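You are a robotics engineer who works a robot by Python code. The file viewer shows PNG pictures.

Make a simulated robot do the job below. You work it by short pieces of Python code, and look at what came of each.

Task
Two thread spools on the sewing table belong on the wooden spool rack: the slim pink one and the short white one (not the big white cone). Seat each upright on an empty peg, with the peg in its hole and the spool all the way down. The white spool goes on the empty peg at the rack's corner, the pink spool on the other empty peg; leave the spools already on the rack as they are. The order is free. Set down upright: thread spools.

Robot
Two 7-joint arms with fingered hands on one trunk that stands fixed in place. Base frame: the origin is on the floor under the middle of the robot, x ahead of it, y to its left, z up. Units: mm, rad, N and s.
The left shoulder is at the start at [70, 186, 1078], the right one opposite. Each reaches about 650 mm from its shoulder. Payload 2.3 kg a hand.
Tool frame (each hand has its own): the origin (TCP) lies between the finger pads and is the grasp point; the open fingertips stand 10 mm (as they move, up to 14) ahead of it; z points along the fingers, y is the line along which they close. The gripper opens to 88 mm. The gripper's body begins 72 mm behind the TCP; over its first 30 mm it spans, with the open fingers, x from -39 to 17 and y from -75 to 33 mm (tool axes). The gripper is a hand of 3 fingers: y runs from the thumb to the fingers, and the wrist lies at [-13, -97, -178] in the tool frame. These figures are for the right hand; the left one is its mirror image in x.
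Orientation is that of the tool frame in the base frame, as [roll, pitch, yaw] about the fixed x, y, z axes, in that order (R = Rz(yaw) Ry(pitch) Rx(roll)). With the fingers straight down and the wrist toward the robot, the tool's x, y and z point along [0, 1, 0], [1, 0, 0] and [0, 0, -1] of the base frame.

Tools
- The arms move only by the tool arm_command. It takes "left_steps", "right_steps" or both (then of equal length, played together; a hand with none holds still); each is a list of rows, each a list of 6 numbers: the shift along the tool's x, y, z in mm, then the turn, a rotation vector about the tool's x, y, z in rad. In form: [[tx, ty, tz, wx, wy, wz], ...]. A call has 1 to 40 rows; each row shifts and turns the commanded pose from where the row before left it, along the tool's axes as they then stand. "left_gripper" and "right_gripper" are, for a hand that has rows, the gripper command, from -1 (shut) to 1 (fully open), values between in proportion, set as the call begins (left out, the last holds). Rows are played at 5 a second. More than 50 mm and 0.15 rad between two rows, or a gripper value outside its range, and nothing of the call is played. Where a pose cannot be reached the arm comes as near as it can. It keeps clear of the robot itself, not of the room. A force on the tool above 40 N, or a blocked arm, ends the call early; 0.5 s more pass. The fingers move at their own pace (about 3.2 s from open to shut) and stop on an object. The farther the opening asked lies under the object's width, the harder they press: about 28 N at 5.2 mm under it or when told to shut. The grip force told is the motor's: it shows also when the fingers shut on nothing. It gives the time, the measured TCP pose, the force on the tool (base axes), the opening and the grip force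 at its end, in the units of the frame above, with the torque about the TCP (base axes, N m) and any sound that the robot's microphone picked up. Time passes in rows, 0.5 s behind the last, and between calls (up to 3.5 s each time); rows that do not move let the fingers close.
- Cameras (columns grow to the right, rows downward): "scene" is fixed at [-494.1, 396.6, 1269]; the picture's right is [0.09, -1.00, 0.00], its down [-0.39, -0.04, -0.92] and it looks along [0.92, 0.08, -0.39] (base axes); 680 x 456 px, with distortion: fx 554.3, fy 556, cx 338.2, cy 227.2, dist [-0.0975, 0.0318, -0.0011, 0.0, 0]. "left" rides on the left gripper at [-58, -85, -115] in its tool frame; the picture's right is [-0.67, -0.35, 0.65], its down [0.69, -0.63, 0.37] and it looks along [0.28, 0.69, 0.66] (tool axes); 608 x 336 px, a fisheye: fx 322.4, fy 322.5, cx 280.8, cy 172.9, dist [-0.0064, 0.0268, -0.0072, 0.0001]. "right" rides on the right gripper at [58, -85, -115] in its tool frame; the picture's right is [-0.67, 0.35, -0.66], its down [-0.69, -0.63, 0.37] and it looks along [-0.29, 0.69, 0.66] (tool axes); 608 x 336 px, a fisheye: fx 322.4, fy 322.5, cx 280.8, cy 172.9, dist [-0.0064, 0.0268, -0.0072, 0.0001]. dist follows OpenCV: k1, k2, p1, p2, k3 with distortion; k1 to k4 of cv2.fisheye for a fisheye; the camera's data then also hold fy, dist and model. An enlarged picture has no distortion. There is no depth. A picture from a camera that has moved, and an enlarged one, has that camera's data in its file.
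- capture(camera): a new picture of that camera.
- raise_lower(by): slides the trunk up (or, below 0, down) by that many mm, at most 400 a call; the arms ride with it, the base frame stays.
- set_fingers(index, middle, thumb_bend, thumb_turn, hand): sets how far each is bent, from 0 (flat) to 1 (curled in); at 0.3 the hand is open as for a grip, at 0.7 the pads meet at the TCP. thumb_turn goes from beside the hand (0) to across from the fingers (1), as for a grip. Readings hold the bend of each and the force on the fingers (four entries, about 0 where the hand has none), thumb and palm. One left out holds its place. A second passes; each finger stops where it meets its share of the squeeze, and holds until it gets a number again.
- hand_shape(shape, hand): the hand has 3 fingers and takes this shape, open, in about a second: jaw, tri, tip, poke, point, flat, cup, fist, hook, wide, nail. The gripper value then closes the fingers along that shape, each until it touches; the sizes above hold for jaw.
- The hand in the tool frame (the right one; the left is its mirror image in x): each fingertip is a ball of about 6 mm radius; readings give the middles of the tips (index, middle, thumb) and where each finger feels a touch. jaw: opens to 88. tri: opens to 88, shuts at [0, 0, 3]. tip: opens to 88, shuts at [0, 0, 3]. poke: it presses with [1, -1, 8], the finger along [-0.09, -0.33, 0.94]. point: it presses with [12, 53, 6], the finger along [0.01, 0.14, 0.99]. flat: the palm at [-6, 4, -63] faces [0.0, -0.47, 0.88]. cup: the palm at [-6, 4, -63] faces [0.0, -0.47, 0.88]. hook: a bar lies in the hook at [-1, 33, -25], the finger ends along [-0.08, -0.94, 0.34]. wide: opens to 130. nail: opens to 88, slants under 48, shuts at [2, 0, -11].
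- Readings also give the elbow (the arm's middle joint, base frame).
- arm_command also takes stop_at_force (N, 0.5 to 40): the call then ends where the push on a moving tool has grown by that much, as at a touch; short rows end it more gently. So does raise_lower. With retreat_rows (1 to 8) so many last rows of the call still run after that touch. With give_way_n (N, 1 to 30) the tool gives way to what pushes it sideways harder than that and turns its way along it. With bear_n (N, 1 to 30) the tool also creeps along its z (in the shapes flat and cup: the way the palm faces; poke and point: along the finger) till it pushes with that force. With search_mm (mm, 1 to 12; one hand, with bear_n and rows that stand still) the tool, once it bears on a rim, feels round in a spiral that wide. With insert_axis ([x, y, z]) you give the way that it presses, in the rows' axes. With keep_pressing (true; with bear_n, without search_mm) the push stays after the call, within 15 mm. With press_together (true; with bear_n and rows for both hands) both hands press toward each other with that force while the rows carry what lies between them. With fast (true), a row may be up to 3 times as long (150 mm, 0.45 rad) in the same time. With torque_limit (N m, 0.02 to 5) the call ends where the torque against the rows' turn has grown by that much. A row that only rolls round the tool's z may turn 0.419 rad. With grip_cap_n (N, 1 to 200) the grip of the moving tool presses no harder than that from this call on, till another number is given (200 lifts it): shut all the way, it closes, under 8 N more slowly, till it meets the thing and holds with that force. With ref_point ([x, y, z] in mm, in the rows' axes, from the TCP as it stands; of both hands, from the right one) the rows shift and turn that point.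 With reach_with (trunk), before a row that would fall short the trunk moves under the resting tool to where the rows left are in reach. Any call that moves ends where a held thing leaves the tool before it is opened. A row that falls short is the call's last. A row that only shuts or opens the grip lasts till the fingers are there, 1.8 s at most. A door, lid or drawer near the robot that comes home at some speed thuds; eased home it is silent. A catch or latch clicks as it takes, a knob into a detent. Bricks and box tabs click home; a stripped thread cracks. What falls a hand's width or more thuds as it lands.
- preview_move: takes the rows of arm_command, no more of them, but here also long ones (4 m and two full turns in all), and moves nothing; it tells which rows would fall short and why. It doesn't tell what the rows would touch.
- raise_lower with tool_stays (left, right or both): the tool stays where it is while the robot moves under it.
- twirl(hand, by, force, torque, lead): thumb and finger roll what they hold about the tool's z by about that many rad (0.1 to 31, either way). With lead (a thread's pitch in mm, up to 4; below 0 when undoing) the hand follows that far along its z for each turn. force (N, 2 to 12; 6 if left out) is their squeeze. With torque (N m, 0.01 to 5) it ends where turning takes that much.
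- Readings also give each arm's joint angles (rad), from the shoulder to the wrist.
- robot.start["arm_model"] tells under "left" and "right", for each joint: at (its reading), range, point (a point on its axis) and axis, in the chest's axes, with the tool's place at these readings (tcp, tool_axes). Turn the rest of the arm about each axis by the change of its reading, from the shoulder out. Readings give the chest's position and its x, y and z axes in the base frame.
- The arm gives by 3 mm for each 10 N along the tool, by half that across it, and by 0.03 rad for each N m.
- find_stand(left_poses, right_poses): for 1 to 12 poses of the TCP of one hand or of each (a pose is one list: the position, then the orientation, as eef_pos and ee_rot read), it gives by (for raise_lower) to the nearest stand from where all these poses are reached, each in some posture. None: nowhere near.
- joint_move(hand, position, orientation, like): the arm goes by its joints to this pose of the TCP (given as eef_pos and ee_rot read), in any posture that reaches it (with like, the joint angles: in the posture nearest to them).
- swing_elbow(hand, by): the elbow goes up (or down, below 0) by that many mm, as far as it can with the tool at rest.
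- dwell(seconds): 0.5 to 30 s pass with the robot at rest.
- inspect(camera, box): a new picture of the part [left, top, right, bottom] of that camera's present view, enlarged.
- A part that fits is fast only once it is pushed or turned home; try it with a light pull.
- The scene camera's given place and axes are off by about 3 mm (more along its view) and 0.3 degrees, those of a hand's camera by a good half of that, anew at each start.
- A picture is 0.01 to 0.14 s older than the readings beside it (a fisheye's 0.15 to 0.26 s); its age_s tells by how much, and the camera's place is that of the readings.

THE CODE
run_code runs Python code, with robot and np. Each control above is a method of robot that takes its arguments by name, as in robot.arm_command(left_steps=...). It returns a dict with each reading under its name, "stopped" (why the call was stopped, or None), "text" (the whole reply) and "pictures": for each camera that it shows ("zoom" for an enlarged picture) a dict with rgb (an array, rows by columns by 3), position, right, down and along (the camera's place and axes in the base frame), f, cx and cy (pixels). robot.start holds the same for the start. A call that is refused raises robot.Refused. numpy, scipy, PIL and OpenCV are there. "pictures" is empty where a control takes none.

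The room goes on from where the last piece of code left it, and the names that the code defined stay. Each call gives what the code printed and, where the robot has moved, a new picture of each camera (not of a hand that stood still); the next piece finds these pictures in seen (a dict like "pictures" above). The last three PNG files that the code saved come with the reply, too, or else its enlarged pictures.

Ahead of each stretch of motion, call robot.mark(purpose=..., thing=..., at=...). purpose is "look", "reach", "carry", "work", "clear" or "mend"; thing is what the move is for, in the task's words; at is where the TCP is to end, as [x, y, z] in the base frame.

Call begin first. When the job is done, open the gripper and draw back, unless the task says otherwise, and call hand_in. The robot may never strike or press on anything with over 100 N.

Request:
begin()

```text
The code runs in /workdir/runs/start0.
time_s: 0.0
left_eef_pos: [160.6, 456.5, 992.2]
left_ee_rot: [-3.141, 0.001, 1.571]
left_force: [-0.7, 0.1, 0.6]
left_wrist_torque: [0.01, -0.04, 0.01]
left_finger_gap: 87.5
left_grip_force: 0.1
left_shape: jaw
left_bend: [0.3, 0.3, 0.3, 0.97]
left_finger forces: [0.1, 0.0, 0.1, 0.1, 0.0, 0.0]
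left_fingertips: [[-5.5, 49.5, 2.1], [8.7, 49.9, 2.8], [-1.0, -50.0, 1.1]]
left_joint angles: [2.573, 0.433, -1.827, 1.892, -1.904, 1.564, 0.775]
left_elbow: [170.6, 303.8, 1247.3]
right_eef_pos: [371.8, 24.7, 1022.0]
right_ee_rot: [-3.14, 0.0, 1.573]
right_force: [-0.2, 0.1, -0.1]
right_wrist_torque: [0.02, 0.0, -0.01]
right_finger_gap: 87.5
right_grip_force: 0.2
right_shape: jaw
right_bend: [0.3, 0.3, 0.3, 0.97]
right_finger forces: [0.1, 0.0, 0.0, 0.0, 0.0, 0.0]
right_fingertips: [[5.7, 49.3, 1.4], [-8.7, 50.1, 3.6], [0.7, -49.9, 0.8]]
right_joint angles: [2.485, 0.112, 1.197, 1.827, 1.756, 1.178, -1.511]
right_elbow: [216.2, -189.5, 1254.6]
trunk travel left (down, up): [-636.0, 204.0]
chest position: [3.0, 3.6, 1079.6]
chest axes: [[1.0, 0.0, -0.003], [0.0, 1.0, -0.0029], [0.003, 0.0029, 1.0]]
at 0 s; pictures: scene, right, left
```

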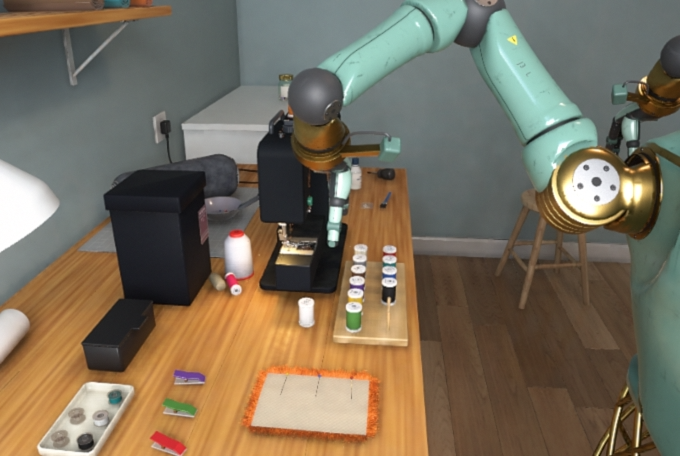

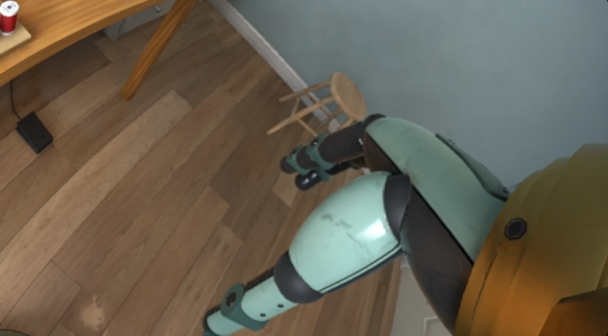

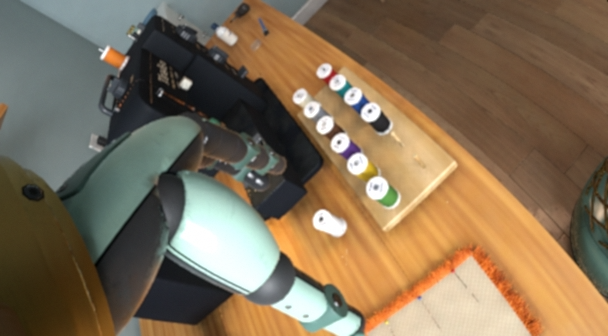

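```python
import cv2, json
from PIL import Image
print(robot.start.keys())
print(robot.start['arm_model'])
for k,v in robot.start['pictures'].items():
    print(k,{a:b for a,b in v.items() if a!='rgb'})
z1=robot.inspect(camera='scene',box=[320,230,430,350])
z2=robot.inspect(camera='scene',box=[190,220,330,340])
z3=robot.inspect(camera='left',box=[280,50,470,250])
print(z1['text'])
print({a:b for a,b in z1['pictures']['zoom'].items() if a!='rgb'})
```

```text
dict_keys(['stopped', 'text', 'time_s', 'left_eef_pos', 'left_ee_rot', 'left_force', 'left_wrist_torque', 'left_finger_gap', 'left_grip_force', 'left_shape', 'left_bend', 'left_finger forces', 'left_fingertips', 'left_joint angles', 'left_elbow', 'right_eef_pos', 'right_ee_rot', 'right_force', 'right_wrist_torque', 'right_finger_gap', 'right_grip_force', 'right_shape', 'right_bend', 'right_finger forces', 'right_fingertips', 'right_joint angles', 'right_elbow', 'trunk travel left (down, up)', 'chest position', 'chest axes', 'pictures', 'arm_model'])
{'left': {'at': [2.57174, 0.43267, -1.82719, 1.89281, -1.9045, 1.56294, 0.77458], 'range': [[-1.15192, 2.96706], [-0.40143, 2.56563], [-2.56563, 2.56563], [0.03491, 2.51327], [-2.86234, 2.86234], [-2.00713, 2.00713], [-3.00197, 3.00197]], 'point': [[66.7, 129.1, 0.3], [66.7, 182.8, 0.5], [100.2, 211.4, 53.1], [168.3, 298.5, 171.3], [137.7, 361.4, 157.1], [56.8, 462.2, 94.5], [90.1, 462.4, 50.8]], 'axis': [[0.0, -1.0, -0.0029], [-0.8436, -0.0016, 0.5369], [-0.4874, -0.4171, -0.7671], [-0.759, -0.2319, 0.6084], [0.5637, -0.7016, 0.4358], [-0.5564, -0.7125, -0.4274], [-0.606, -0.004, 0.7955]], 'slides': [False, False, False, False, False, False, False], 'tcp': [154.6, 450.4, -82.9], 'tool_axes': [[0.0, 1.0, 0.005], [1.0, -0.0001, 0.0052], [0.0052, 0.005, -1.0]]}, 'right': {'at':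 [2.48517, 0.11135, 1.19712, 1.82806, 1.75545, 1.1774, -1.51128], 'range': [[-1.15192, 2.96706], [-0.40143, 2.56563], [-2.56563, 2.56563], [0.03491, 2.51327], [-2.86234, 2.86234], [-2.00713, 2.00713], [-3.00197, 3.00197]], 'point': [[66.7, -135.4, -0.5], [66.7, -189.1, -0.6], [108.2, -196.9, 53.5], [213.1, -193.7, 176.7], [241.3, -128.4, 170.9], [268.2, 4.3, 123.1], [301.6, 4.6, 79.3]], 'axis': [[0.0, -1.0, -0.0029], [0.794, 0.0018, -0.6079], [0.6042, -0.1135, 0.7887], [-0.7145, 0.361, 0.5993], [0.1874, 0.924, -0.3333], [-0.7938, -0.0574, -0.6055], [0.6062, 0.0051, -0.7953]], 'slides': [False, False, False, False, False, False, False], 'tcp': [366.1, 18.1, -54.2], 'tool_axes': [[-0.0015, 1.0, 0.0053], [1.0, 0.0015, 0.0056], [0.0055, 0.0053, -1.0]]}}
scene {'position': array([-494.1,  396.6, 1269. ]), 'right': array([ 0.0897, -0.996 ,  0.    ]), 'down': array([-0.3931, -0.0354, -0.9188]), 'along': array([ 0.9151,  0.0824, -0.3947]), 'f': 554.3, 'cx': 338.2, 'cy': 227.2, 'fy': 556.0, 'dist': array([-0.0975,  0.0318, -0.0011,  0.    ,  0.    ]), 'model': 'radial', 'age_s': 0.075}
right {'position': array([ 288.2,   82.4, 1138. ]), 'right': array([ 0.3505, -0.67  ,  0.6544]), 'down': array([-0.6283, -0.6864, -0.3662]), 'along': array([ 0.6945, -0.2829, -0.6615]), 'f': 322.4, 'cx': 280.8, 'cy': 172.9, 'fy': 322.5, 'dist': array([-0.0064,  0.0268, -0.0072,  0.0001]), 'model': 'fisheye', 'age_s': 0.179}
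left {'position': array([  77.5,  397.3, 1108.8]), 'right': array([-0.3494, -0.6691, -0.6559]), 'down': array([-0.6288,  0.6865, -0.3653]), 'along': array([ 0.6946,  0.2849, -0.6605]), 'f': 322.4, 'cx': 280.8, 'cy': 172.9, 'fy': 322.5, 'dist': array([-0.0064,  0.0268, -0.0072,  0.0001]), 'model': 'fisheye', 'age_s': 0.184}
3.78 times; it has an f, cx and cy of its own
{'position': array([-494.1,  396.6, 1269. ]), 'right': array([ 0.0897, -0.996 ,  0.    ]), 'down': array([-0.3931, -0.0354, -0.9188]), 'along': array([ 0.9151,  0.0824, -0.3947]), 'f': 2093.0, 'cx': 199.9, 'cy': -10.7, 'age_s': 0.075}
at 0 s; pictures: 002_zoom.png, 003_zoom.png, 004_zoom.png
```

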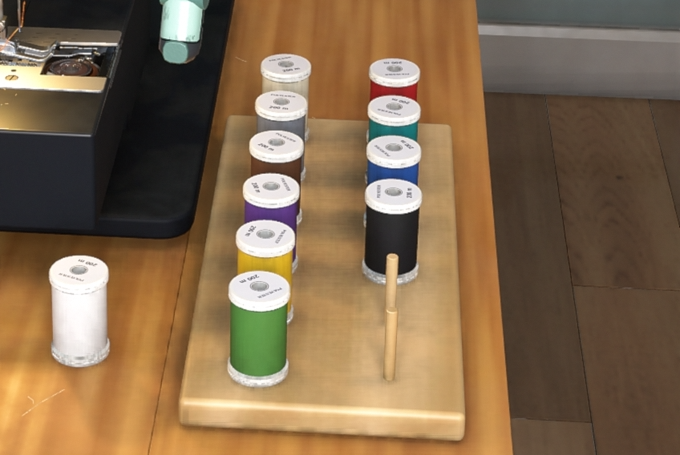

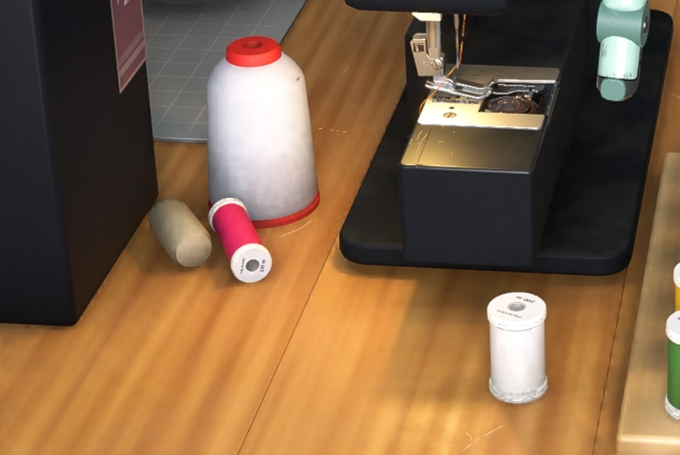

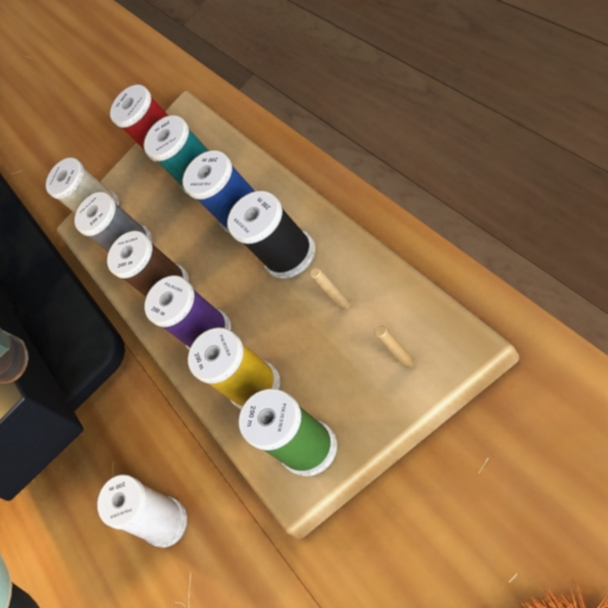

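```python
from scipy.spatial.transform import Rotation as Rot
np.set_printoptions(precision=2,suppress=True)
def ray(p,u,v):
    if 'dist' in p and p.get('dist') is not None:
        K=np.array([[p['f'],0,p['cx']],[0,p['fy'],p['cy']],[0,0,1.]])
        pt=np.array([[[u,v]]],float)
        if p['model']=='fisheye': n=cv2.fisheye.undistortPoints(pt,K,np.array(p['dist'],float))[0,0]
        else: n=cv2.undistortPoints(pt,K,np.array(p['dist'],float))[0,0]
    else: n=[(u-p['cx'])/p['f'],(v-p['cy'])/p.get('fy',p['f'])]
    d=n[0]*np.array(p['right'])+n[1]*np.array(p['down'])+np.array(p['along'])
    return np.array(p['position'],float),d/np.linalg.norm(d)
def proj(p,X):
    X=np.atleast_2d(np.array(X,float))-p['position']
    c=np.stack([X@p['right'],X@p['down'],X@p['along']],1)
    if 'dist' in p and p.get('dist') is not None:
        K=np.array([[p['f'],0,p['cx']],[0,p['fy'],p['cy']],[0,0,1.]])
        if p['model']=='fisheye': return cv2.fisheye.projectPoints(c[None],np.zeros(3),np.zeros(3),K,np.array(p['dist'],float))[0].reshape(-1,2)
        return cv2.projectPoints(c,np.zeros(3),np.zeros(3),K,np.array(p['dist'],float))[0].reshape(-1,2)
    return np.stack([p['f']*c[:,0]/c[:,2]+p['cx'],p.get('fy',p['f'])*c[:,1]/c[:,2]+p['cy']],1)
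def tri(*obs):
    A=np.zeros((3,3));b=np.zeros(3);rs=[]
    for p,u,v in obs:
        o,d=ray(p,u,v);M=np.eye(3)-np.outer(d,d);A+=M;b+=M@o;rs.append((o,M))
    X=np.linalg.solve(A,b)
    return X,[round(float(np.linalg.norm(M@(X-o))),2) for o,M in rs]
def onz(p,u,v,z):
    o,d=ray(p,u,v);return o+d*(z-o[2])/d[2]
def zoom(cam,box):
    return robot.inspect(camera=cam,box=box)['pictures']['zoom']
Z1,Z2,Z3=[z['pictures']['zoom'] for z in (z1,z2,z3)]
S0=robot.start['pictures']['scene'];L0=robot.start['pictures']['left']
A=zoom('scene',[335,270,445,344])
B=zoom('scene',[195,240,295,310])
C=zoom('left',[355,95,455,195])
```

```text
at 0 s; pictures: 005_zoom.png, 006_zoom.png, 007_zoom.png
```

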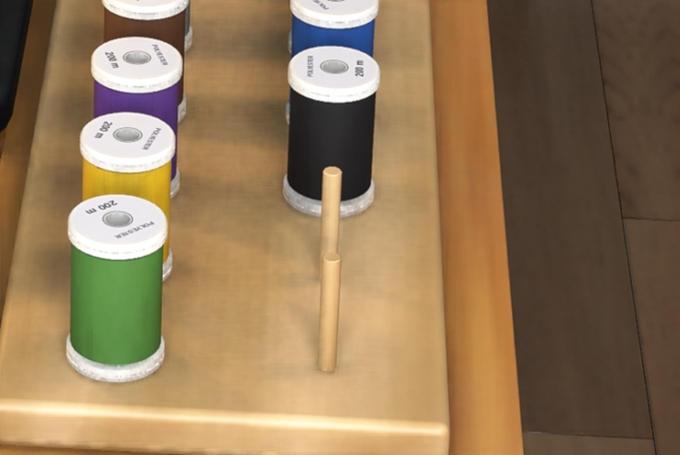

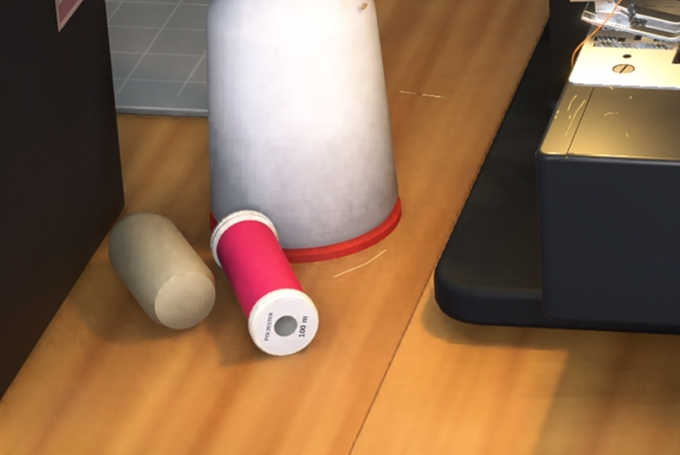

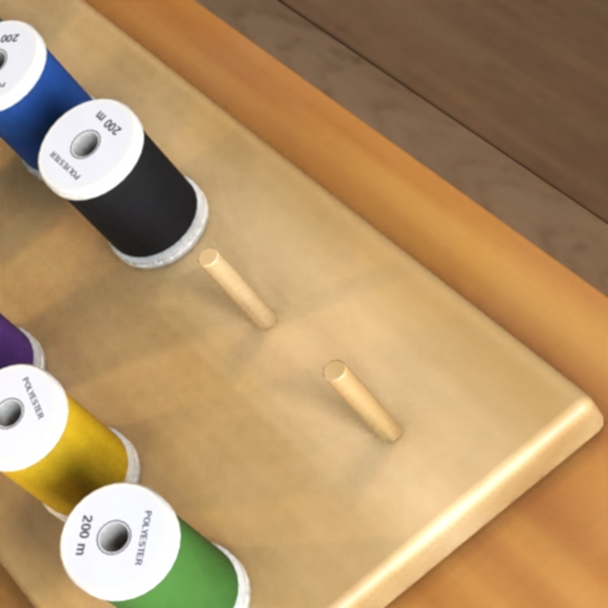

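```python
print('peg1 top',tri((A,332,257),(C,334,370)))
print('peg1 base',tri((A,327,368),(C,392,433)))
print('peg2 top',tri((A,332.5,171),(C,208,257)))
print('green top',tri((A,118,219),(C,114,538)))
print('black top',tri((A,334.5,67),(C,85,143)))
print('yellow top',tri((A,127.5,134.5),(C,8,412)))
print('white top',tri((Z1,79,270),(Z3,118,500)))
for n,a,b in [('purple',(271,186),(166,299)),('brown',(276,143),(126,252.5)),('grey',(281,102),(93,212)),('cream',(286,64),(62,176)),('blue',(394,146),(204,173)),('teal',(394,106),(163,136)),('red',(394.5,68),(128,103))]:
    print(n,tri((Z1,*a),(Z3,*b)))
print('board corner NR',tri((Z1,463,412),(Z3,513,348)))
print('board corner NL',tri((Z1,182,399),(Z3,290,531)))
print('board corner FR',tri((Z1,450,125),(Z3,184,92)))
D=zoom('scene',[275,285,345,335])
E=zoom('left',[300,190,365,255])
F=zoom('left',[120,170,320,336])
```

```text
peg1 top (array([272.85, 381.9 , 793.38]), [1.81, 1.81])
peg1 base (array([271.95, 381.9 , 759.42]), [1.91, 1.91])
peg2 top (array([316.81, 381.97, 793.63]), [1.86, 1.86])
green top (array([273.33, 438.53, 801.14]), [1.73, 1.73])
black top (array([361.98, 381.83, 801.42]), [1.96, 1.96])
yellow top (array([319.02, 438.62, 800.43]), [1.91, 1.91])
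white top (array([304.62, 521.1 , 785.61]), [1.65, 1.65])
purple (array([362.85, 438.71, 800.85]), [1.91, 1.91])
brown (array([408.97, 439.04, 799.42]), [1.85, 1.85])
grey (array([451.15, 438.6 , 800.73]), [2.17, 2.17])
cream (array([496.7 , 438.63, 800.44]), [1.99, 1.99])
blue (array([402.79, 382.31, 804.18]), [1.64, 1.64])
teal (array([448.23, 382.32, 803.08]), [1.81, 1.81])
red (array([491.47, 381.99, 803.69]), [2.12, 2.12])
board corner NR (array([245.76, 351.26, 762.48]), [1.74, 1.74])
board corner NL (array([248.84, 468.98, 758.69]), [2.2, 2.2])
board corner FR (array([513.98, 351.7 , 760.7 ]), [1.37, 1.37])
at 0 s; pictures: 008_zoom.png, 009_zoom.png, 010_zoom.png
```

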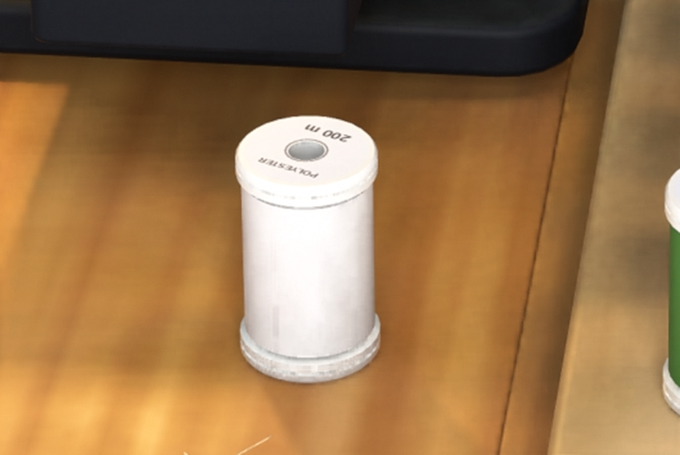

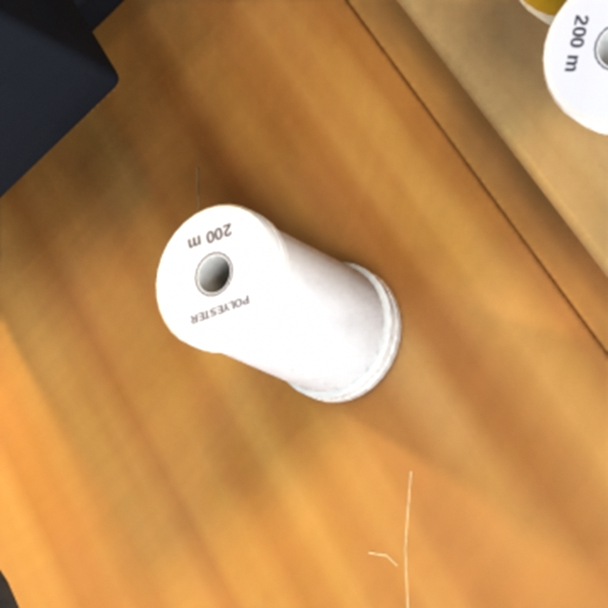

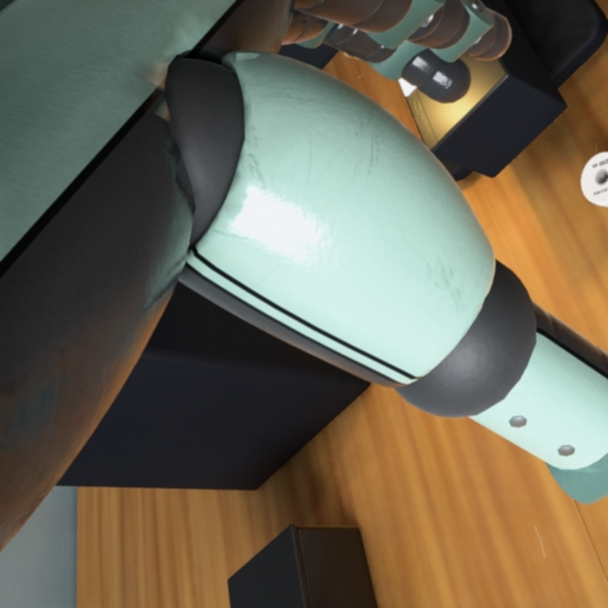

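```python
print('white top',tri((D,306,150),(E,213.5,274)))
print(tri((D,270,438),(E,411,472)), tri((D,218,466),(E,409,590)))
zt=744.5
def wid(p,a,b,X):
    d=(np.array(X)-p['position'])@p['along'];return np.hypot(a[0]-b[0],a[1]-b[1])*d/p['f']
print('white dia',wid(D,(236,150),(378,150),[304,521,785]),'body',wid(D,(242,260),(375,260),[304,521,765]),'hole',wid(D,(288,150),(324,150),[304,521,785]))
print('white base front',onz(D,312,383,zt))
print('peg dia',wid(A,(322,280),(340,280),[272,382,785]))
for z in (754,756,758):
    print('pink near',onz(B,285.5,325.5,z),'far',onz(B,243,238,z))
print('pink dia',wid(B,(250,326),(320,326),[370,645,755]),'hole',wid(B,(275,326),(297,326),[370,645,755]))
print('cone base',onz(B,305,263,zt),onz(B,402,212,zt),onz(B,208,220,zt))
print('beige',onz(B,186,300,754),onz(B,140,240,754))
print('box corner',onz(Z2,72,326,zt),onz(Z2,158,203,zt), onz(S0,125,300,zt))
print('machine base',onz(Z2,345,262,zt),onz(Z2,620,276,zt),onz(S0,347,228,zt))
print('small box',onz(S0,88,368,zt),onz(S0,122,372,zt),onz(S0,155,326,zt))
print('cushion',onz(S0,245,428,zt),onz(S0,378,440,zt),onz(S0,378,375,zt),onz(S0,265,368,zt))
G=zoom('scene',[230,90,410,310])
H=zoom('scene',[90,150,290,320])
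I=zoom('left',[80,0,330,230])
```

```text
white top (array([304.25, 521.06, 785.8 ]), [1.79, 1.79])
(array([272.99, 524.06, 743.24]), [1.91, 1.91]) (array([251.09, 531.26, 752.31]), [0.45, 0.45])
white dia 26.39906352570243 body 24.935394538234355 hole 6.692720330459771
white base front [290.88 520.56 744.5 ]
peg dia 4.74859865561149
pink near [386.04 666.89 754.  ] far [436.73 693.33 754.  ]
pink near [382.62 665.84 756.  ] far [433.12 692.18 756.  ]
pink near [379.2  664.79 758.  ] far [429.5  691.03 758.  ]
pink dia 19.84560119097543 hole 6.237188945735134
cone base [440.02 675.8  744.5 ] [475.   654.02 744.5 ] [464.41 712.78 744.5 ]
beige [398.05 699.69 754.  ] [432.71 723.92 754.  ]
box corner [337.32 742.52 744.5 ] [462.47 738.92 744.5 ] [345.34 870.25 744.5 ]
machine base [409.37 626.08 744.5 ] [407.88 486.57 744.5 ] [719.01 484.72 744.5 ]
small box [144.19 838.99 744.5 ] [141.31 782.05 744.5 ] [267.87 780.16 744.5 ]
cushion [ 47.14 568.25 744.5 ] [ 42.1  393.81 744.5 ] [173.81 397.28 744.5 ] [174.79 568.26 744.5 ]
at 0 s; pictures: 011_zoom.png, 012_zoom.png, 013_zoom.png
```

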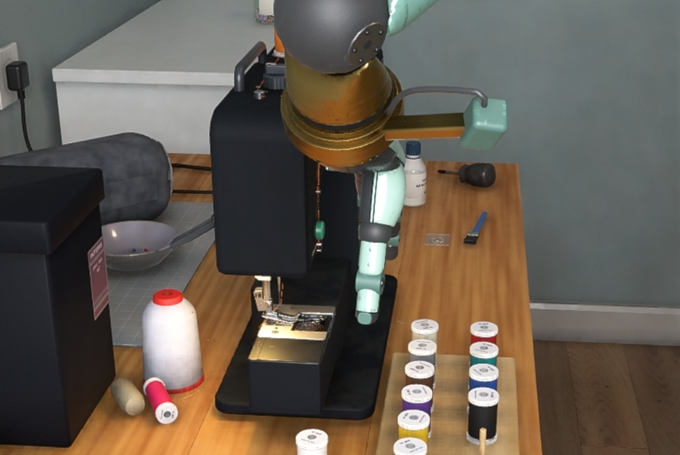

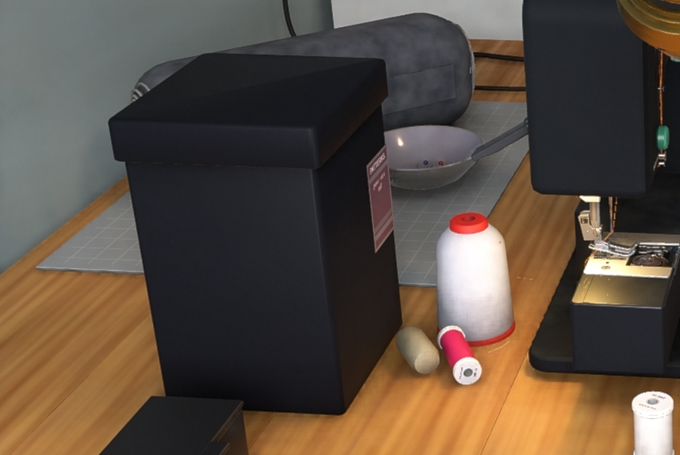

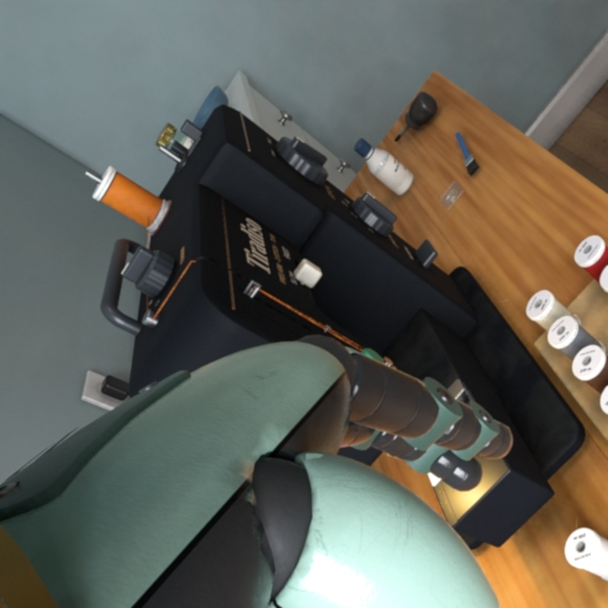

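```python
from scipy.optimize import least_squares
AM=robot.start['arm_model']['left']
q_at=np.array(AM['at']);PT=np.array(AM['point']);AX=np.array(AM['axis']);RNG=np.array(AM['range'])
def fk(q,chest=np.array([3,3.6,1079.6])):
    R=np.eye(3);t=np.zeros(3);pts=[]
    for i in range(7):
        pts.append(R@PT[i]+t)
        Ri=Rot.from_rotvec(AX[i]/np.linalg.norm(AX[i])*(q[i]-q_at[i])).as_matrix()
        t=R@(PT[i]-Ri@PT[i])+t;R=R@Ri
    return R@np.array(AM['tcp'])+t+chest, R@np.array(AM['tool_axes']).T, np.array(pts)+chest
def ik(p,R,q0,dz=0):
    ch=np.array([3,3.6,1079.6+dz])
    def f(q):
        P,RR,_=fk(q,ch);return np.r_[(P-p),300*Rot.from_matrix(RR@R.T).as_rotvec(),0.5*(q-q0)]
    s=least_squares(f,np.clip(q0,RNG[:,0]+1e-3,RNG[:,1]-1e-3),bounds=(RNG[:,0],RNG[:,1]))
    return s.x,np.linalg.norm(s.fun[:6]),fk(s.x,ch)[2]
def Rdown(yaw):
    y=np.array([np.cos(np.radians(yaw)),np.sin(np.radians(yaw)),0]);z=np.array([0,0,-1.]);return np.stack([np.cross(y,z),y,z],1)
def rpy(R):return Rot.from_matrix(R).as_euler('xyz')
def Rpick(ayaw,th,phi):
    a=np.array([np.cos(np.radians(ayaw)),np.sin(np.radians(ayaw)),0]);n=np.array([-a[1],a[0],0])
    z=np.cos(np.radians(th))*a+np.sin(np.radians(th))*np.array([0,0,-1.])
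    R=np.stack([np.cross(n,z),n,z],1)
    return Rot.from_rotvec(a*np.radians(phi)).as_matrix()@R
def Rplace(yaw,th): return Rdown(yaw)@Rot.from_rotvec([0,np.radians(th),0]).as_matrix()
q0=np.array(robot.start['left_joint angles'])
CAM=np.array([-58,-85,-115.])
for dz in (0,-80,-140,-200):
    print('dz',dz)
    for nm,p,R in [('white45',[304,521,775],Rdown(45)),('white70',[304,521,775],Rdown(70)),('peg1 45',[273,382,790],Rdown(45)),('peg1 70',[273,382,790],Rdown(70)),('pink',[396,672,756],Rpick(27,40,10)),('peg2 30',[317,382,805],Rplace(30,40)),('peg2 60',[317,382,805],Rplace(60,40)),('peg2 90',[317,382,805],Rplace(90,40))]:
        q,e,pts=ik(np.array(p,float),R,q0,dz);print(' ',nm,q,round(e,1),'elbow',pts[3].round(),'wrist',pts[5].round(),'cam',(p+R@CAM).round())
print(Rplace(30,40)@np.array([-np.sin(.698),0,np.cos(.698)]))
ps=[list(p)+list(rpy(R)) for p,R in [([304,521,775],Rdown(55)),([273,382,790],Rdown(55)),([396,672,756],Rpick(27,40,10)),([317,382,805],Rplace(60,40))]]
print(robot.find_stand(left_poses=ps))
print('bed corner',tri((Z2,530,172),(I,522,466)) , tri((Z2,530,258),(I,555,491)))
```

```text
dz 0
  white45 [ 1.77  0.52 -0.84  1.59 -0.83  0.72  1.23] 0.0 elbow [ 259.  316. 1104.] wrist [227. 461. 953.] cam [285. 420. 890.]
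  white70 [ 1.72  0.34 -0.85  1.62 -0.74  0.44  1.68] 0.0 elbow [ 279.  280. 1097.] wrist [259. 434. 953.] cam [329. 421. 890.]
  peg1 45 [ 1.81  0.04 -0.75  2.33 -0.36  1.04  1.  ] 0.0 elbow [ 295.  212. 1120.] wrist [196. 322. 968.] cam [254. 281. 905.]
  peg1 70 [ 1.74 -0.25 -0.79  2.3  -0.3   0.67  1.61] 0.0 elbow [ 295.  146. 1104.] wrist [228. 295. 968.] cam [298. 282. 905.]
  pink [0.92 0.81 0.62 0.21 1.   0.41 0.06] 26.7 elbow [191. 343. 964.] wrist [303. 489. 857.] cam [398. 556. 858.]
  peg2 30 [ 1.82 -0.4  -0.59  2.11  0.63  0.41 -0.06] 0.0 elbow [ 284.  109. 1114.] wrist [285. 243. 949.] cam [303. 237. 856.]
  peg2 60 [ 1.83 -0.26 -0.54  1.72 -0.67 -0.49  1.47] 0.0 elbow [ 291.  138. 1119.] wrist [359. 246. 949.] cam [377. 249. 856.]
  peg2 90 [ 1.75  0.02 -0.45  1.21 -0.37 -1.08  1.38] 0.0 elbow [ 298.  200. 1100.] wrist [422. 285. 949.] cam [435. 297. 856.]
dz -80
  white45 [ 2.05  0.41 -1.06  1.73 -1.11  0.74  1.41] 0.0 elbow [ 254.  296. 1084.] wrist [227. 461. 953.] cam [285. 420. 890.]
  white70 [ 2.02  0.28 -1.    1.77 -1.13  0.42  1.9 ] 0.0 elbow [ 268.  267. 1084.] wrist [259. 434. 953.] cam [329. 421. 890.]
  peg1 45 [ 2.06 -0.13 -1.03  2.48 -0.74  0.98  1.23] 0.0 elbow [ 278.  176. 1097.] wrist [196. 322. 968.] cam [254. 281. 905.]
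  peg1 70 [ 2.04 -0.34 -0.96  2.44 -0.75  0.61  1.81] 0.0 elbow [ 273.  127. 1090.] wrist [228. 295. 968.] cam [298. 282. 905.]
  pink [1.43 0.88 0.04 0.59 1.08 0.41 0.18] 0.0 elbow [211. 362. 957.] wrist [319. 505. 842.] cam [398. 556. 858.]
  peg2 30 [ 2.2  -0.4  -0.57  2.27  0.62  0.3  -0.29] 0.0 elbow [ 255.  108. 1111.] wrist [285. 243. 949.] cam [303. 237. 856.]
  peg2 60 [ 1.87 -0.4  -1.04  1.9  -2.32  0.38  3.  ] 53.0 elbow [ 282.  115. 1053.] wrist [338. 298. 960.] cam [377. 249. 856.]
  peg2 90 [ 2.01 -0.05 -0.52  1.38 -0.37 -1.14  1.25] 0.0 elbow [ 285.  187. 1080.] wrist [422. 285. 949.] cam [435. 297. 856.]
dz -140
  white45 [ 2.14  0.3  -1.25  1.76 -1.33  0.84  1.64] 0.0 elbow [ 253.  274. 1049.] wrist [227. 461. 953.] cam [285. 420. 890.]
  white70 [ 1.98  0.12 -1.29  1.79 -1.41  0.68  2.26] 0.0 elbow [ 278.  235. 1025.] wrist [259. 434. 953.] cam [329. 421. 890.]
  peg1 45 [ 2.18 -0.28 -1.28  2.48 -1.13  0.98  1.49] 0.0 elbow [ 259.  144. 1064.] wrist [196. 322. 968.] cam [254. 281. 905.]
  peg1 70 [ 2.31 -0.4  -1.05  2.45 -1.26  0.49  2.08] 0.0 elbow [ 238.  115. 1080.] wrist [228. 295. 968.] cam [298. 282. 905.]
  pink [ 1.85  0.83 -0.33  0.9   1.02  0.4   0.28] 0.0 elbow [218. 361. 961.] wrist [319. 505. 842.] cam [398. 556. 858.]
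  peg2 30 [ 2.48 -0.4  -0.57  2.3   1.06  0.18 -0.93] 0.1 elbow [ 217.  108. 1098.] wrist [285. 243. 949.] cam [303. 237. 856.]
  peg2 60 [ 0.92 -0.4  -2.47  1.89 -1.62  1.5   2.74] 0.0 elbow [253. 110. 824.] wrist [359. 246. 949.] cam [377. 249. 856.]
  peg2 90 [ 0.99 -0.11 -2.57  1.62 -1.72  1.92  3.  ] 36.4 elbow [272. 174. 832.] wrist [390. 287. 968.] cam [435. 297. 856.]
dz -200
  white45 [ 2.16  0.21 -1.45  1.7  -1.5   1.    1.86] 0.0 elbow [ 252.  256. 1001.] wrist [227. 461. 953.] cam [285. 420. 890.]
  white70 [ 1.97  0.06 -1.54  1.73 -1.56  0.93  2.44] 0.0 elbow [279. 223. 968.] wrist [259. 434. 953.] cam [329. 421. 890.]
  peg1 45 [ 2.16 -0.39 -1.58  2.39 -1.48  1.14  1.77] 0.0 elbow [ 253.  121. 1003.] wrist [196. 322. 968.] cam [254. 281. 905.]
  peg1 70 [ 2.66 -0.4  -1.01  2.36 -2.1   0.37  2.73] 0.0 elbow [ 180.  114. 1068.] wrist [228. 295. 968.] cam [298. 282. 905.]
  pink [ 1.82  0.52 -1.02  1.02 -0.34  0.03  2.28] 0.0 elbow [256. 317. 917.] wrist [319. 505. 842.] cam [398. 556. 858.]
  peg2 30 [ 1.03 -0.4  -2.56  2.24 -1.3   1.57  1.97] 0.0 elbow [265. 109. 786.] wrist [285. 243. 949.] cam [303. 237. 856.]
  peg2 60 [ 1.15 -0.4  -2.46  1.84 -1.76  1.52  2.62] 0.0 elbow [275. 111. 809.] wrist [359. 246. 949.] cam [377. 249. 856.]
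  peg2 90 [ 1.19 -0.09 -2.57  1.46 -1.85  1.93  3.  ] 16.6 elbow [290. 177. 814.] wrist [406. 285. 955.] cam [435. 297. 856.]
[-0.  0. -1.]
{'stopped': None, 'text': 'by: -200.0', 'by': -200.0, 'pictures': {}}
bed corner (array([362.02, 518.51, 821.29]), [6.12, 6.12]) (array([362.52, 521.4 , 776.62]), [3.86, 3.86])
at 0 s; pictures: scene
```

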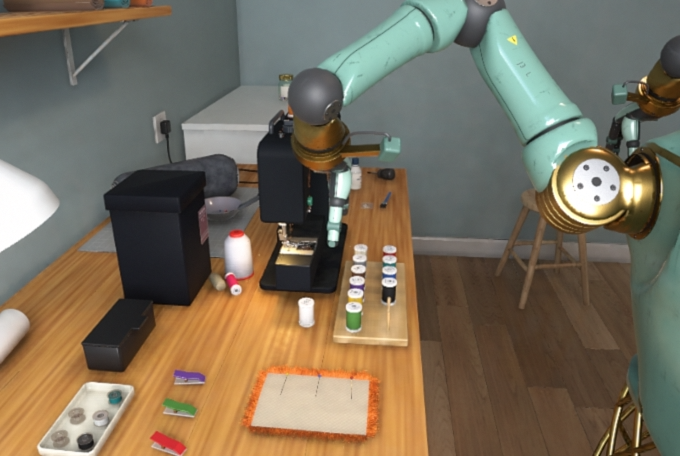

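```python
def save(p,name,g=1.0,pts=None,up=1):
    im=(255*(p['rgb']/255.)**g).astype(np.uint8).copy()
    if up!=1: im=cv2.resize(im,None,fx=up,fy=up,interpolation=cv2.INTER_CUBIC)
    if pts is not None:
        for u,v in proj(p,pts):
            if abs(u)<5000 and abs(v)<5000: cv2.circle(im,(int(round((u+.5)*up-.5)),int(round((v+.5)*up-.5))),1,(0,255,0),-1)
    Image.fromarray(im).save(name)
J=zoom('left',[215,125,335,235]);K=zoom('scene',[240,180,360,305])
save(J,'a.png',.5);save(K,'b.png',.5);save(I,'c.png',.5)
```

```text
at 0 s; pictures: a.png, b.png, c.png
```

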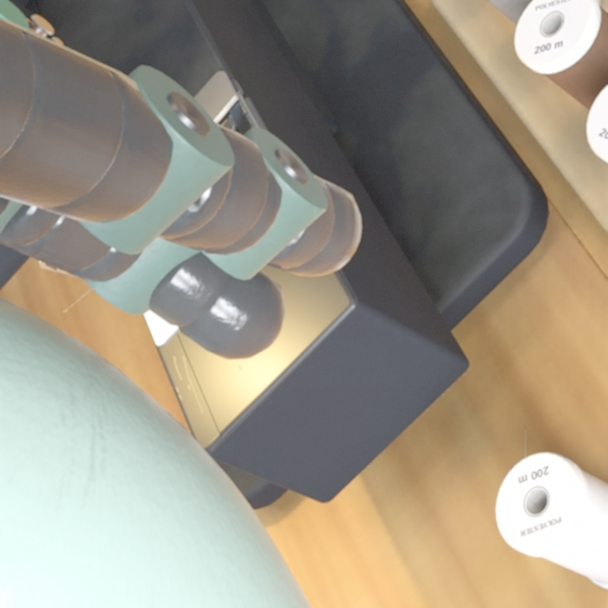

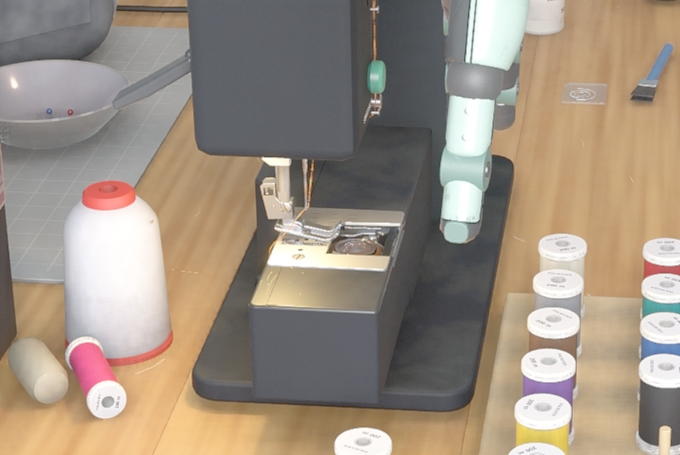

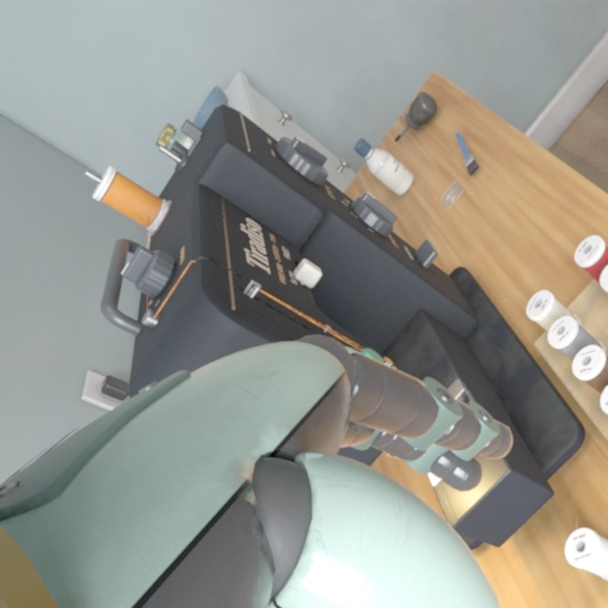

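```python
print('arm top R',tri((K,378,314),(J,356,304)));print('arm top L',tri((K,250,307),(J,208,451)))
print('arm bot R',tri((K,378,409),(J,468,366)));print('arm bot L',tri((K,255,401),(J,327,501)))
print('green knob',tri((K,376,75),(I,373,358)))
print('thread guide top',tri((G,261,95),(I,150,321)))
def onx(p,u,v,x):
    o,d=ray(p,u,v);return o+d*(x-o[0])/d[0]
for x in (380,395,410):print('head',onx(K,197,150,x),onx(K,355,155,x),onx(G,212,120,x),onx(I,205,295,x),onx(I,132,370,x))
print('cone top',onx(K,108,190,470))
print('box lid',onx(H,316,128,333),onx(H,316,168,333),onx(H,385,60,467))
```

```text
arm top R (array([364.47, 522.17, 821.36]), [1.25, 1.25])
arm top L (array([367.82, 584.98, 819.66]), [2.15, 2.15])
arm bot R (array([367.73, 523.85, 767.08]), [1.03, 1.03])
arm bot L (array([367.82, 585.18, 767.9 ]), [1.53, 1.53])
green knob (array([443.9 , 531.98, 913.13]), [2.28, 2.28])
thread guide top (array([ 443.36,  580.3 , 1034.43]), [0.35, 0.35])
head [380.   611.08 898.05] [380.   534.83 898.32] [ 380.    608.3  1029.45] [ 380.    523.39 1034.11] [ 380.    577.2  1041.56]
head [395.   614.76 891.68] [395.   537.2  891.96] [ 395.    611.93 1025.34] [ 395.    529.64 1030.4 ] [ 395.    586.13 1038.22]
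head [410.   618.44 885.31] [410.   539.57 885.6 ] [ 410.    615.56 1021.23] [ 410.    535.89 1026.7 ] [ 410.    595.05 1034.89]
cone top [470.   682.88 834.84]
box lid [333.   734.54 955.14] [333.  737.7 928.2] [467.   732.93 957.26]
at 0 s; pictures: none, as the robot has not moved
```

```python
from scipy.spatial.transform import Slerp
from scipy.interpolate import PchipInterpolator
last=robot.start
def pose(r=None):
    r=r or last;return np.array(r['left_eef_pos'],float),Rot.from_euler('xyz',r['left_ee_rot']).as_matrix()
def rows_from(ps,Rs):
    return [list(map(float,np.r_[Rs[i].T@(ps[i+1]-ps[i]),Rot.from_matrix(Rs[i].T@Rs[i+1]).as_rotvec()])) for i in range(len(ps)-1)]
def path(wps,v=25,w=0.09,start=None,nmin=2):
    p0,R0=start or pose()
    P=np.array([p0]+[np.array(a,float) for a,b in wps]);R=Rot.from_matrix([R0]+[b for a,b in wps])
    d=[max(np.linalg.norm(P[i+1]-P[i])/v,(R[i].inv()*R[i+1]).magnitude()/w,1e-3) for i in range(len(P)-1)]
    s=np.r_[0,np.cumsum(d)];n=max(nmin,int(np.ceil(s[-1]*1.25)))
    t=np.linspace(0,1,201);vel=np.minimum(1,np.minimum(t,1-t)/0.2)+.02;c=np.r_[0,np.cumsum((vel[1:]+vel[:-1])/2)];c/=c[-1]
    u=np.clip(np.interp(np.linspace(0,1,n+1),t,c)*s[-1],0,s[-1])
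    return PchipInterpolator(s,P)(u),Slerp(s,R)(u).as_matrix()
def show(r):
    print('stopped',r['stopped'],'t',r['time_s'])
    for k in ('eef_pos','ee_rot','force','wrist_torque','finger_gap','grip_force','bend','finger forces','fingertips','joint angles','elbow'):print(' ',k,r.get('left_'+k))
    print('  chest',r.get('chest position'),[ (k,r[k]) for k in r if k not in robot.start])
def go(wps,v=25,w=0.09,hold=0,nmin=2,**kw):
    global last
    rows=rows_from(*path(wps,v,w,nmin=nmin))+[[0]*6]*hold
    last=robot.arm_command(left_steps=rows,**kw);show(last);return last
def prev(wps,start=None):
    print(robot.preview_move(left_steps=rows_from(*path(wps,40,.14,start)))['text'])
R60=Rdown(60)
prev([([304,521,860],R60),([304,521,775],R60),([304,521,850],R60),([273,382,850],R60),([273,382,790],R60)])
robot.mark(purpose='reach',thing='white spool',at=[304,521,775])
go([([270,506,925],Rdown(45)),([304,521,860],R60)],left_gripper=0.2)
```

```text
every row is in reach
left fingertips at the last pose, as now bent (base frame): [[301.0, 420.0, 788.0], [289.0, 428.0, 787.0], [247.0, 337.0, 789.0]]
stopped None t 4.1
  eef_pos [302.9, 519.8, 861.2]
  ee_rot [-3.141, 0.001, 2.615]
  force [0.3, 0.5, 1.2]
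  wrist_torque [0.02, 0.01, 0.02]
  finger_gap 53.9
  grip_force 0.0
  bend [0.46, 0.46, 0.46, 0.99]
  finger forces [0.0, 0.0, 0.0, 0.0, 0.0, 0.0]
  fingertips [[-4.6, 32.1, 3.7], [8.7, 31.8, 2.9], [0.5, -32.5, 3.0]]
  joint angles [1.957, 0.244, -1.138, 1.817, -1.073, 0.691, 1.749]
  elbow [272.1, 260.7, 1150.7]
  chest [5.0, 2.6, 1077.5] [("left joints allow a turn about the tool's z of", [1.745, -0.349])]
at 4 s; pictures: scene, left
```

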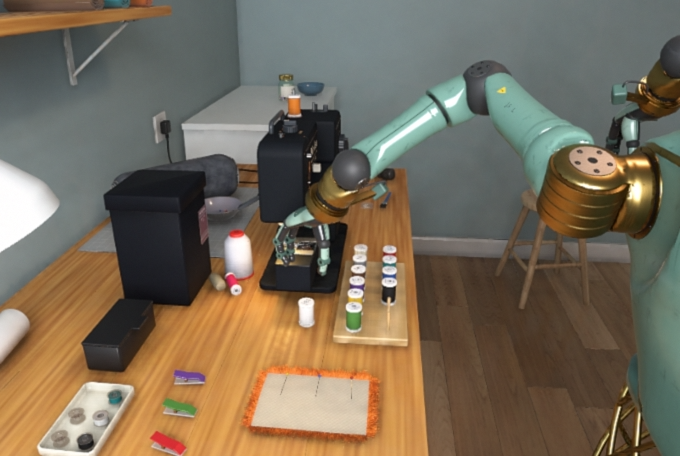

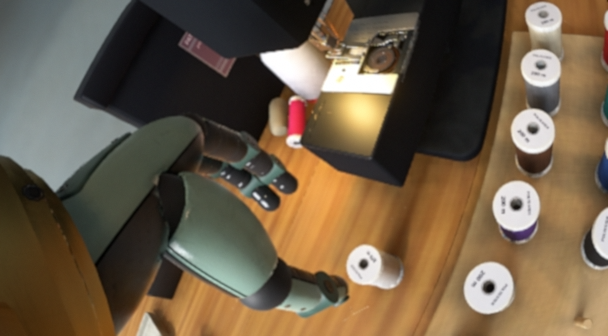

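```python
r1=last;L1=robot.capture(camera='left')['pictures']['left']
M1=zoom('left',[255,80,335,160]);M2=zoom('left',[330,225,415,310]);M3=zoom('scene',[250,140,400,335])
```

```text
at 4 s; pictures: 022_zoom.png, 023_zoom.png, 024_zoom.png
```

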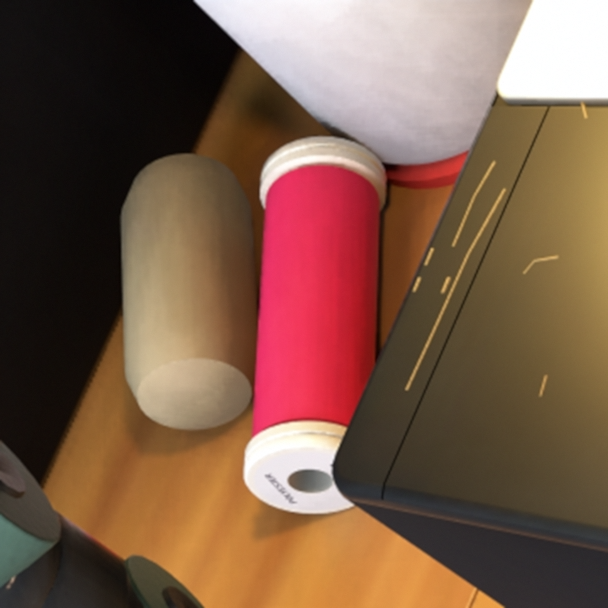

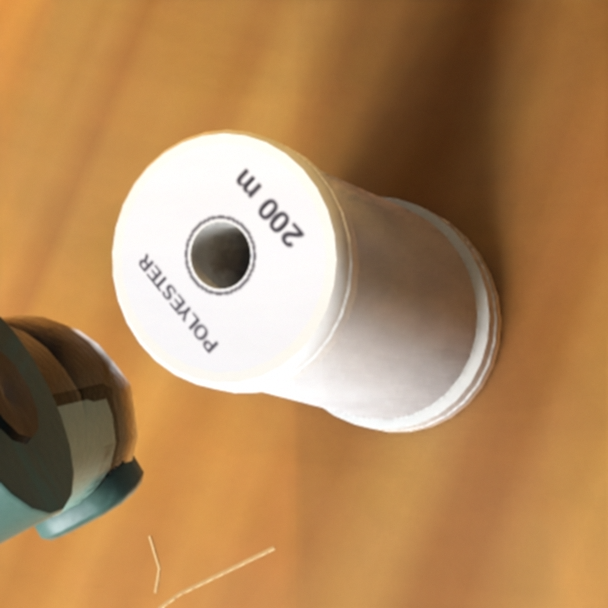

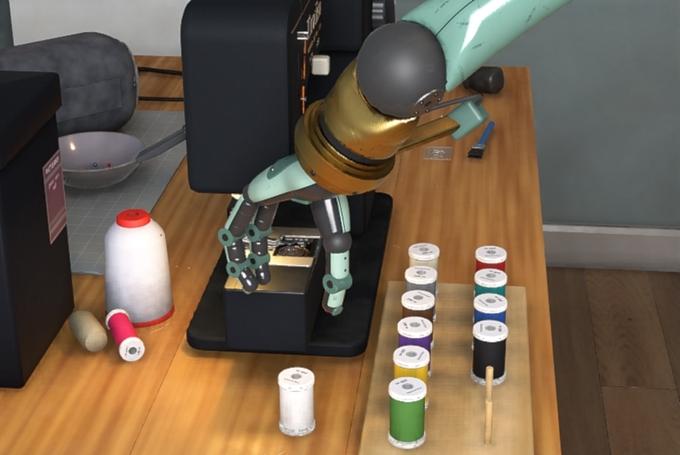

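```python
M4=zoom('left',[450,180,606,336]);M5=zoom('left',[460,0,608,170]);M6=zoom('scene',[262,205,352,280])
```

```text
at 4 s; pictures: 025_zoom.png, 026_zoom.png, 027_zoom.png
```

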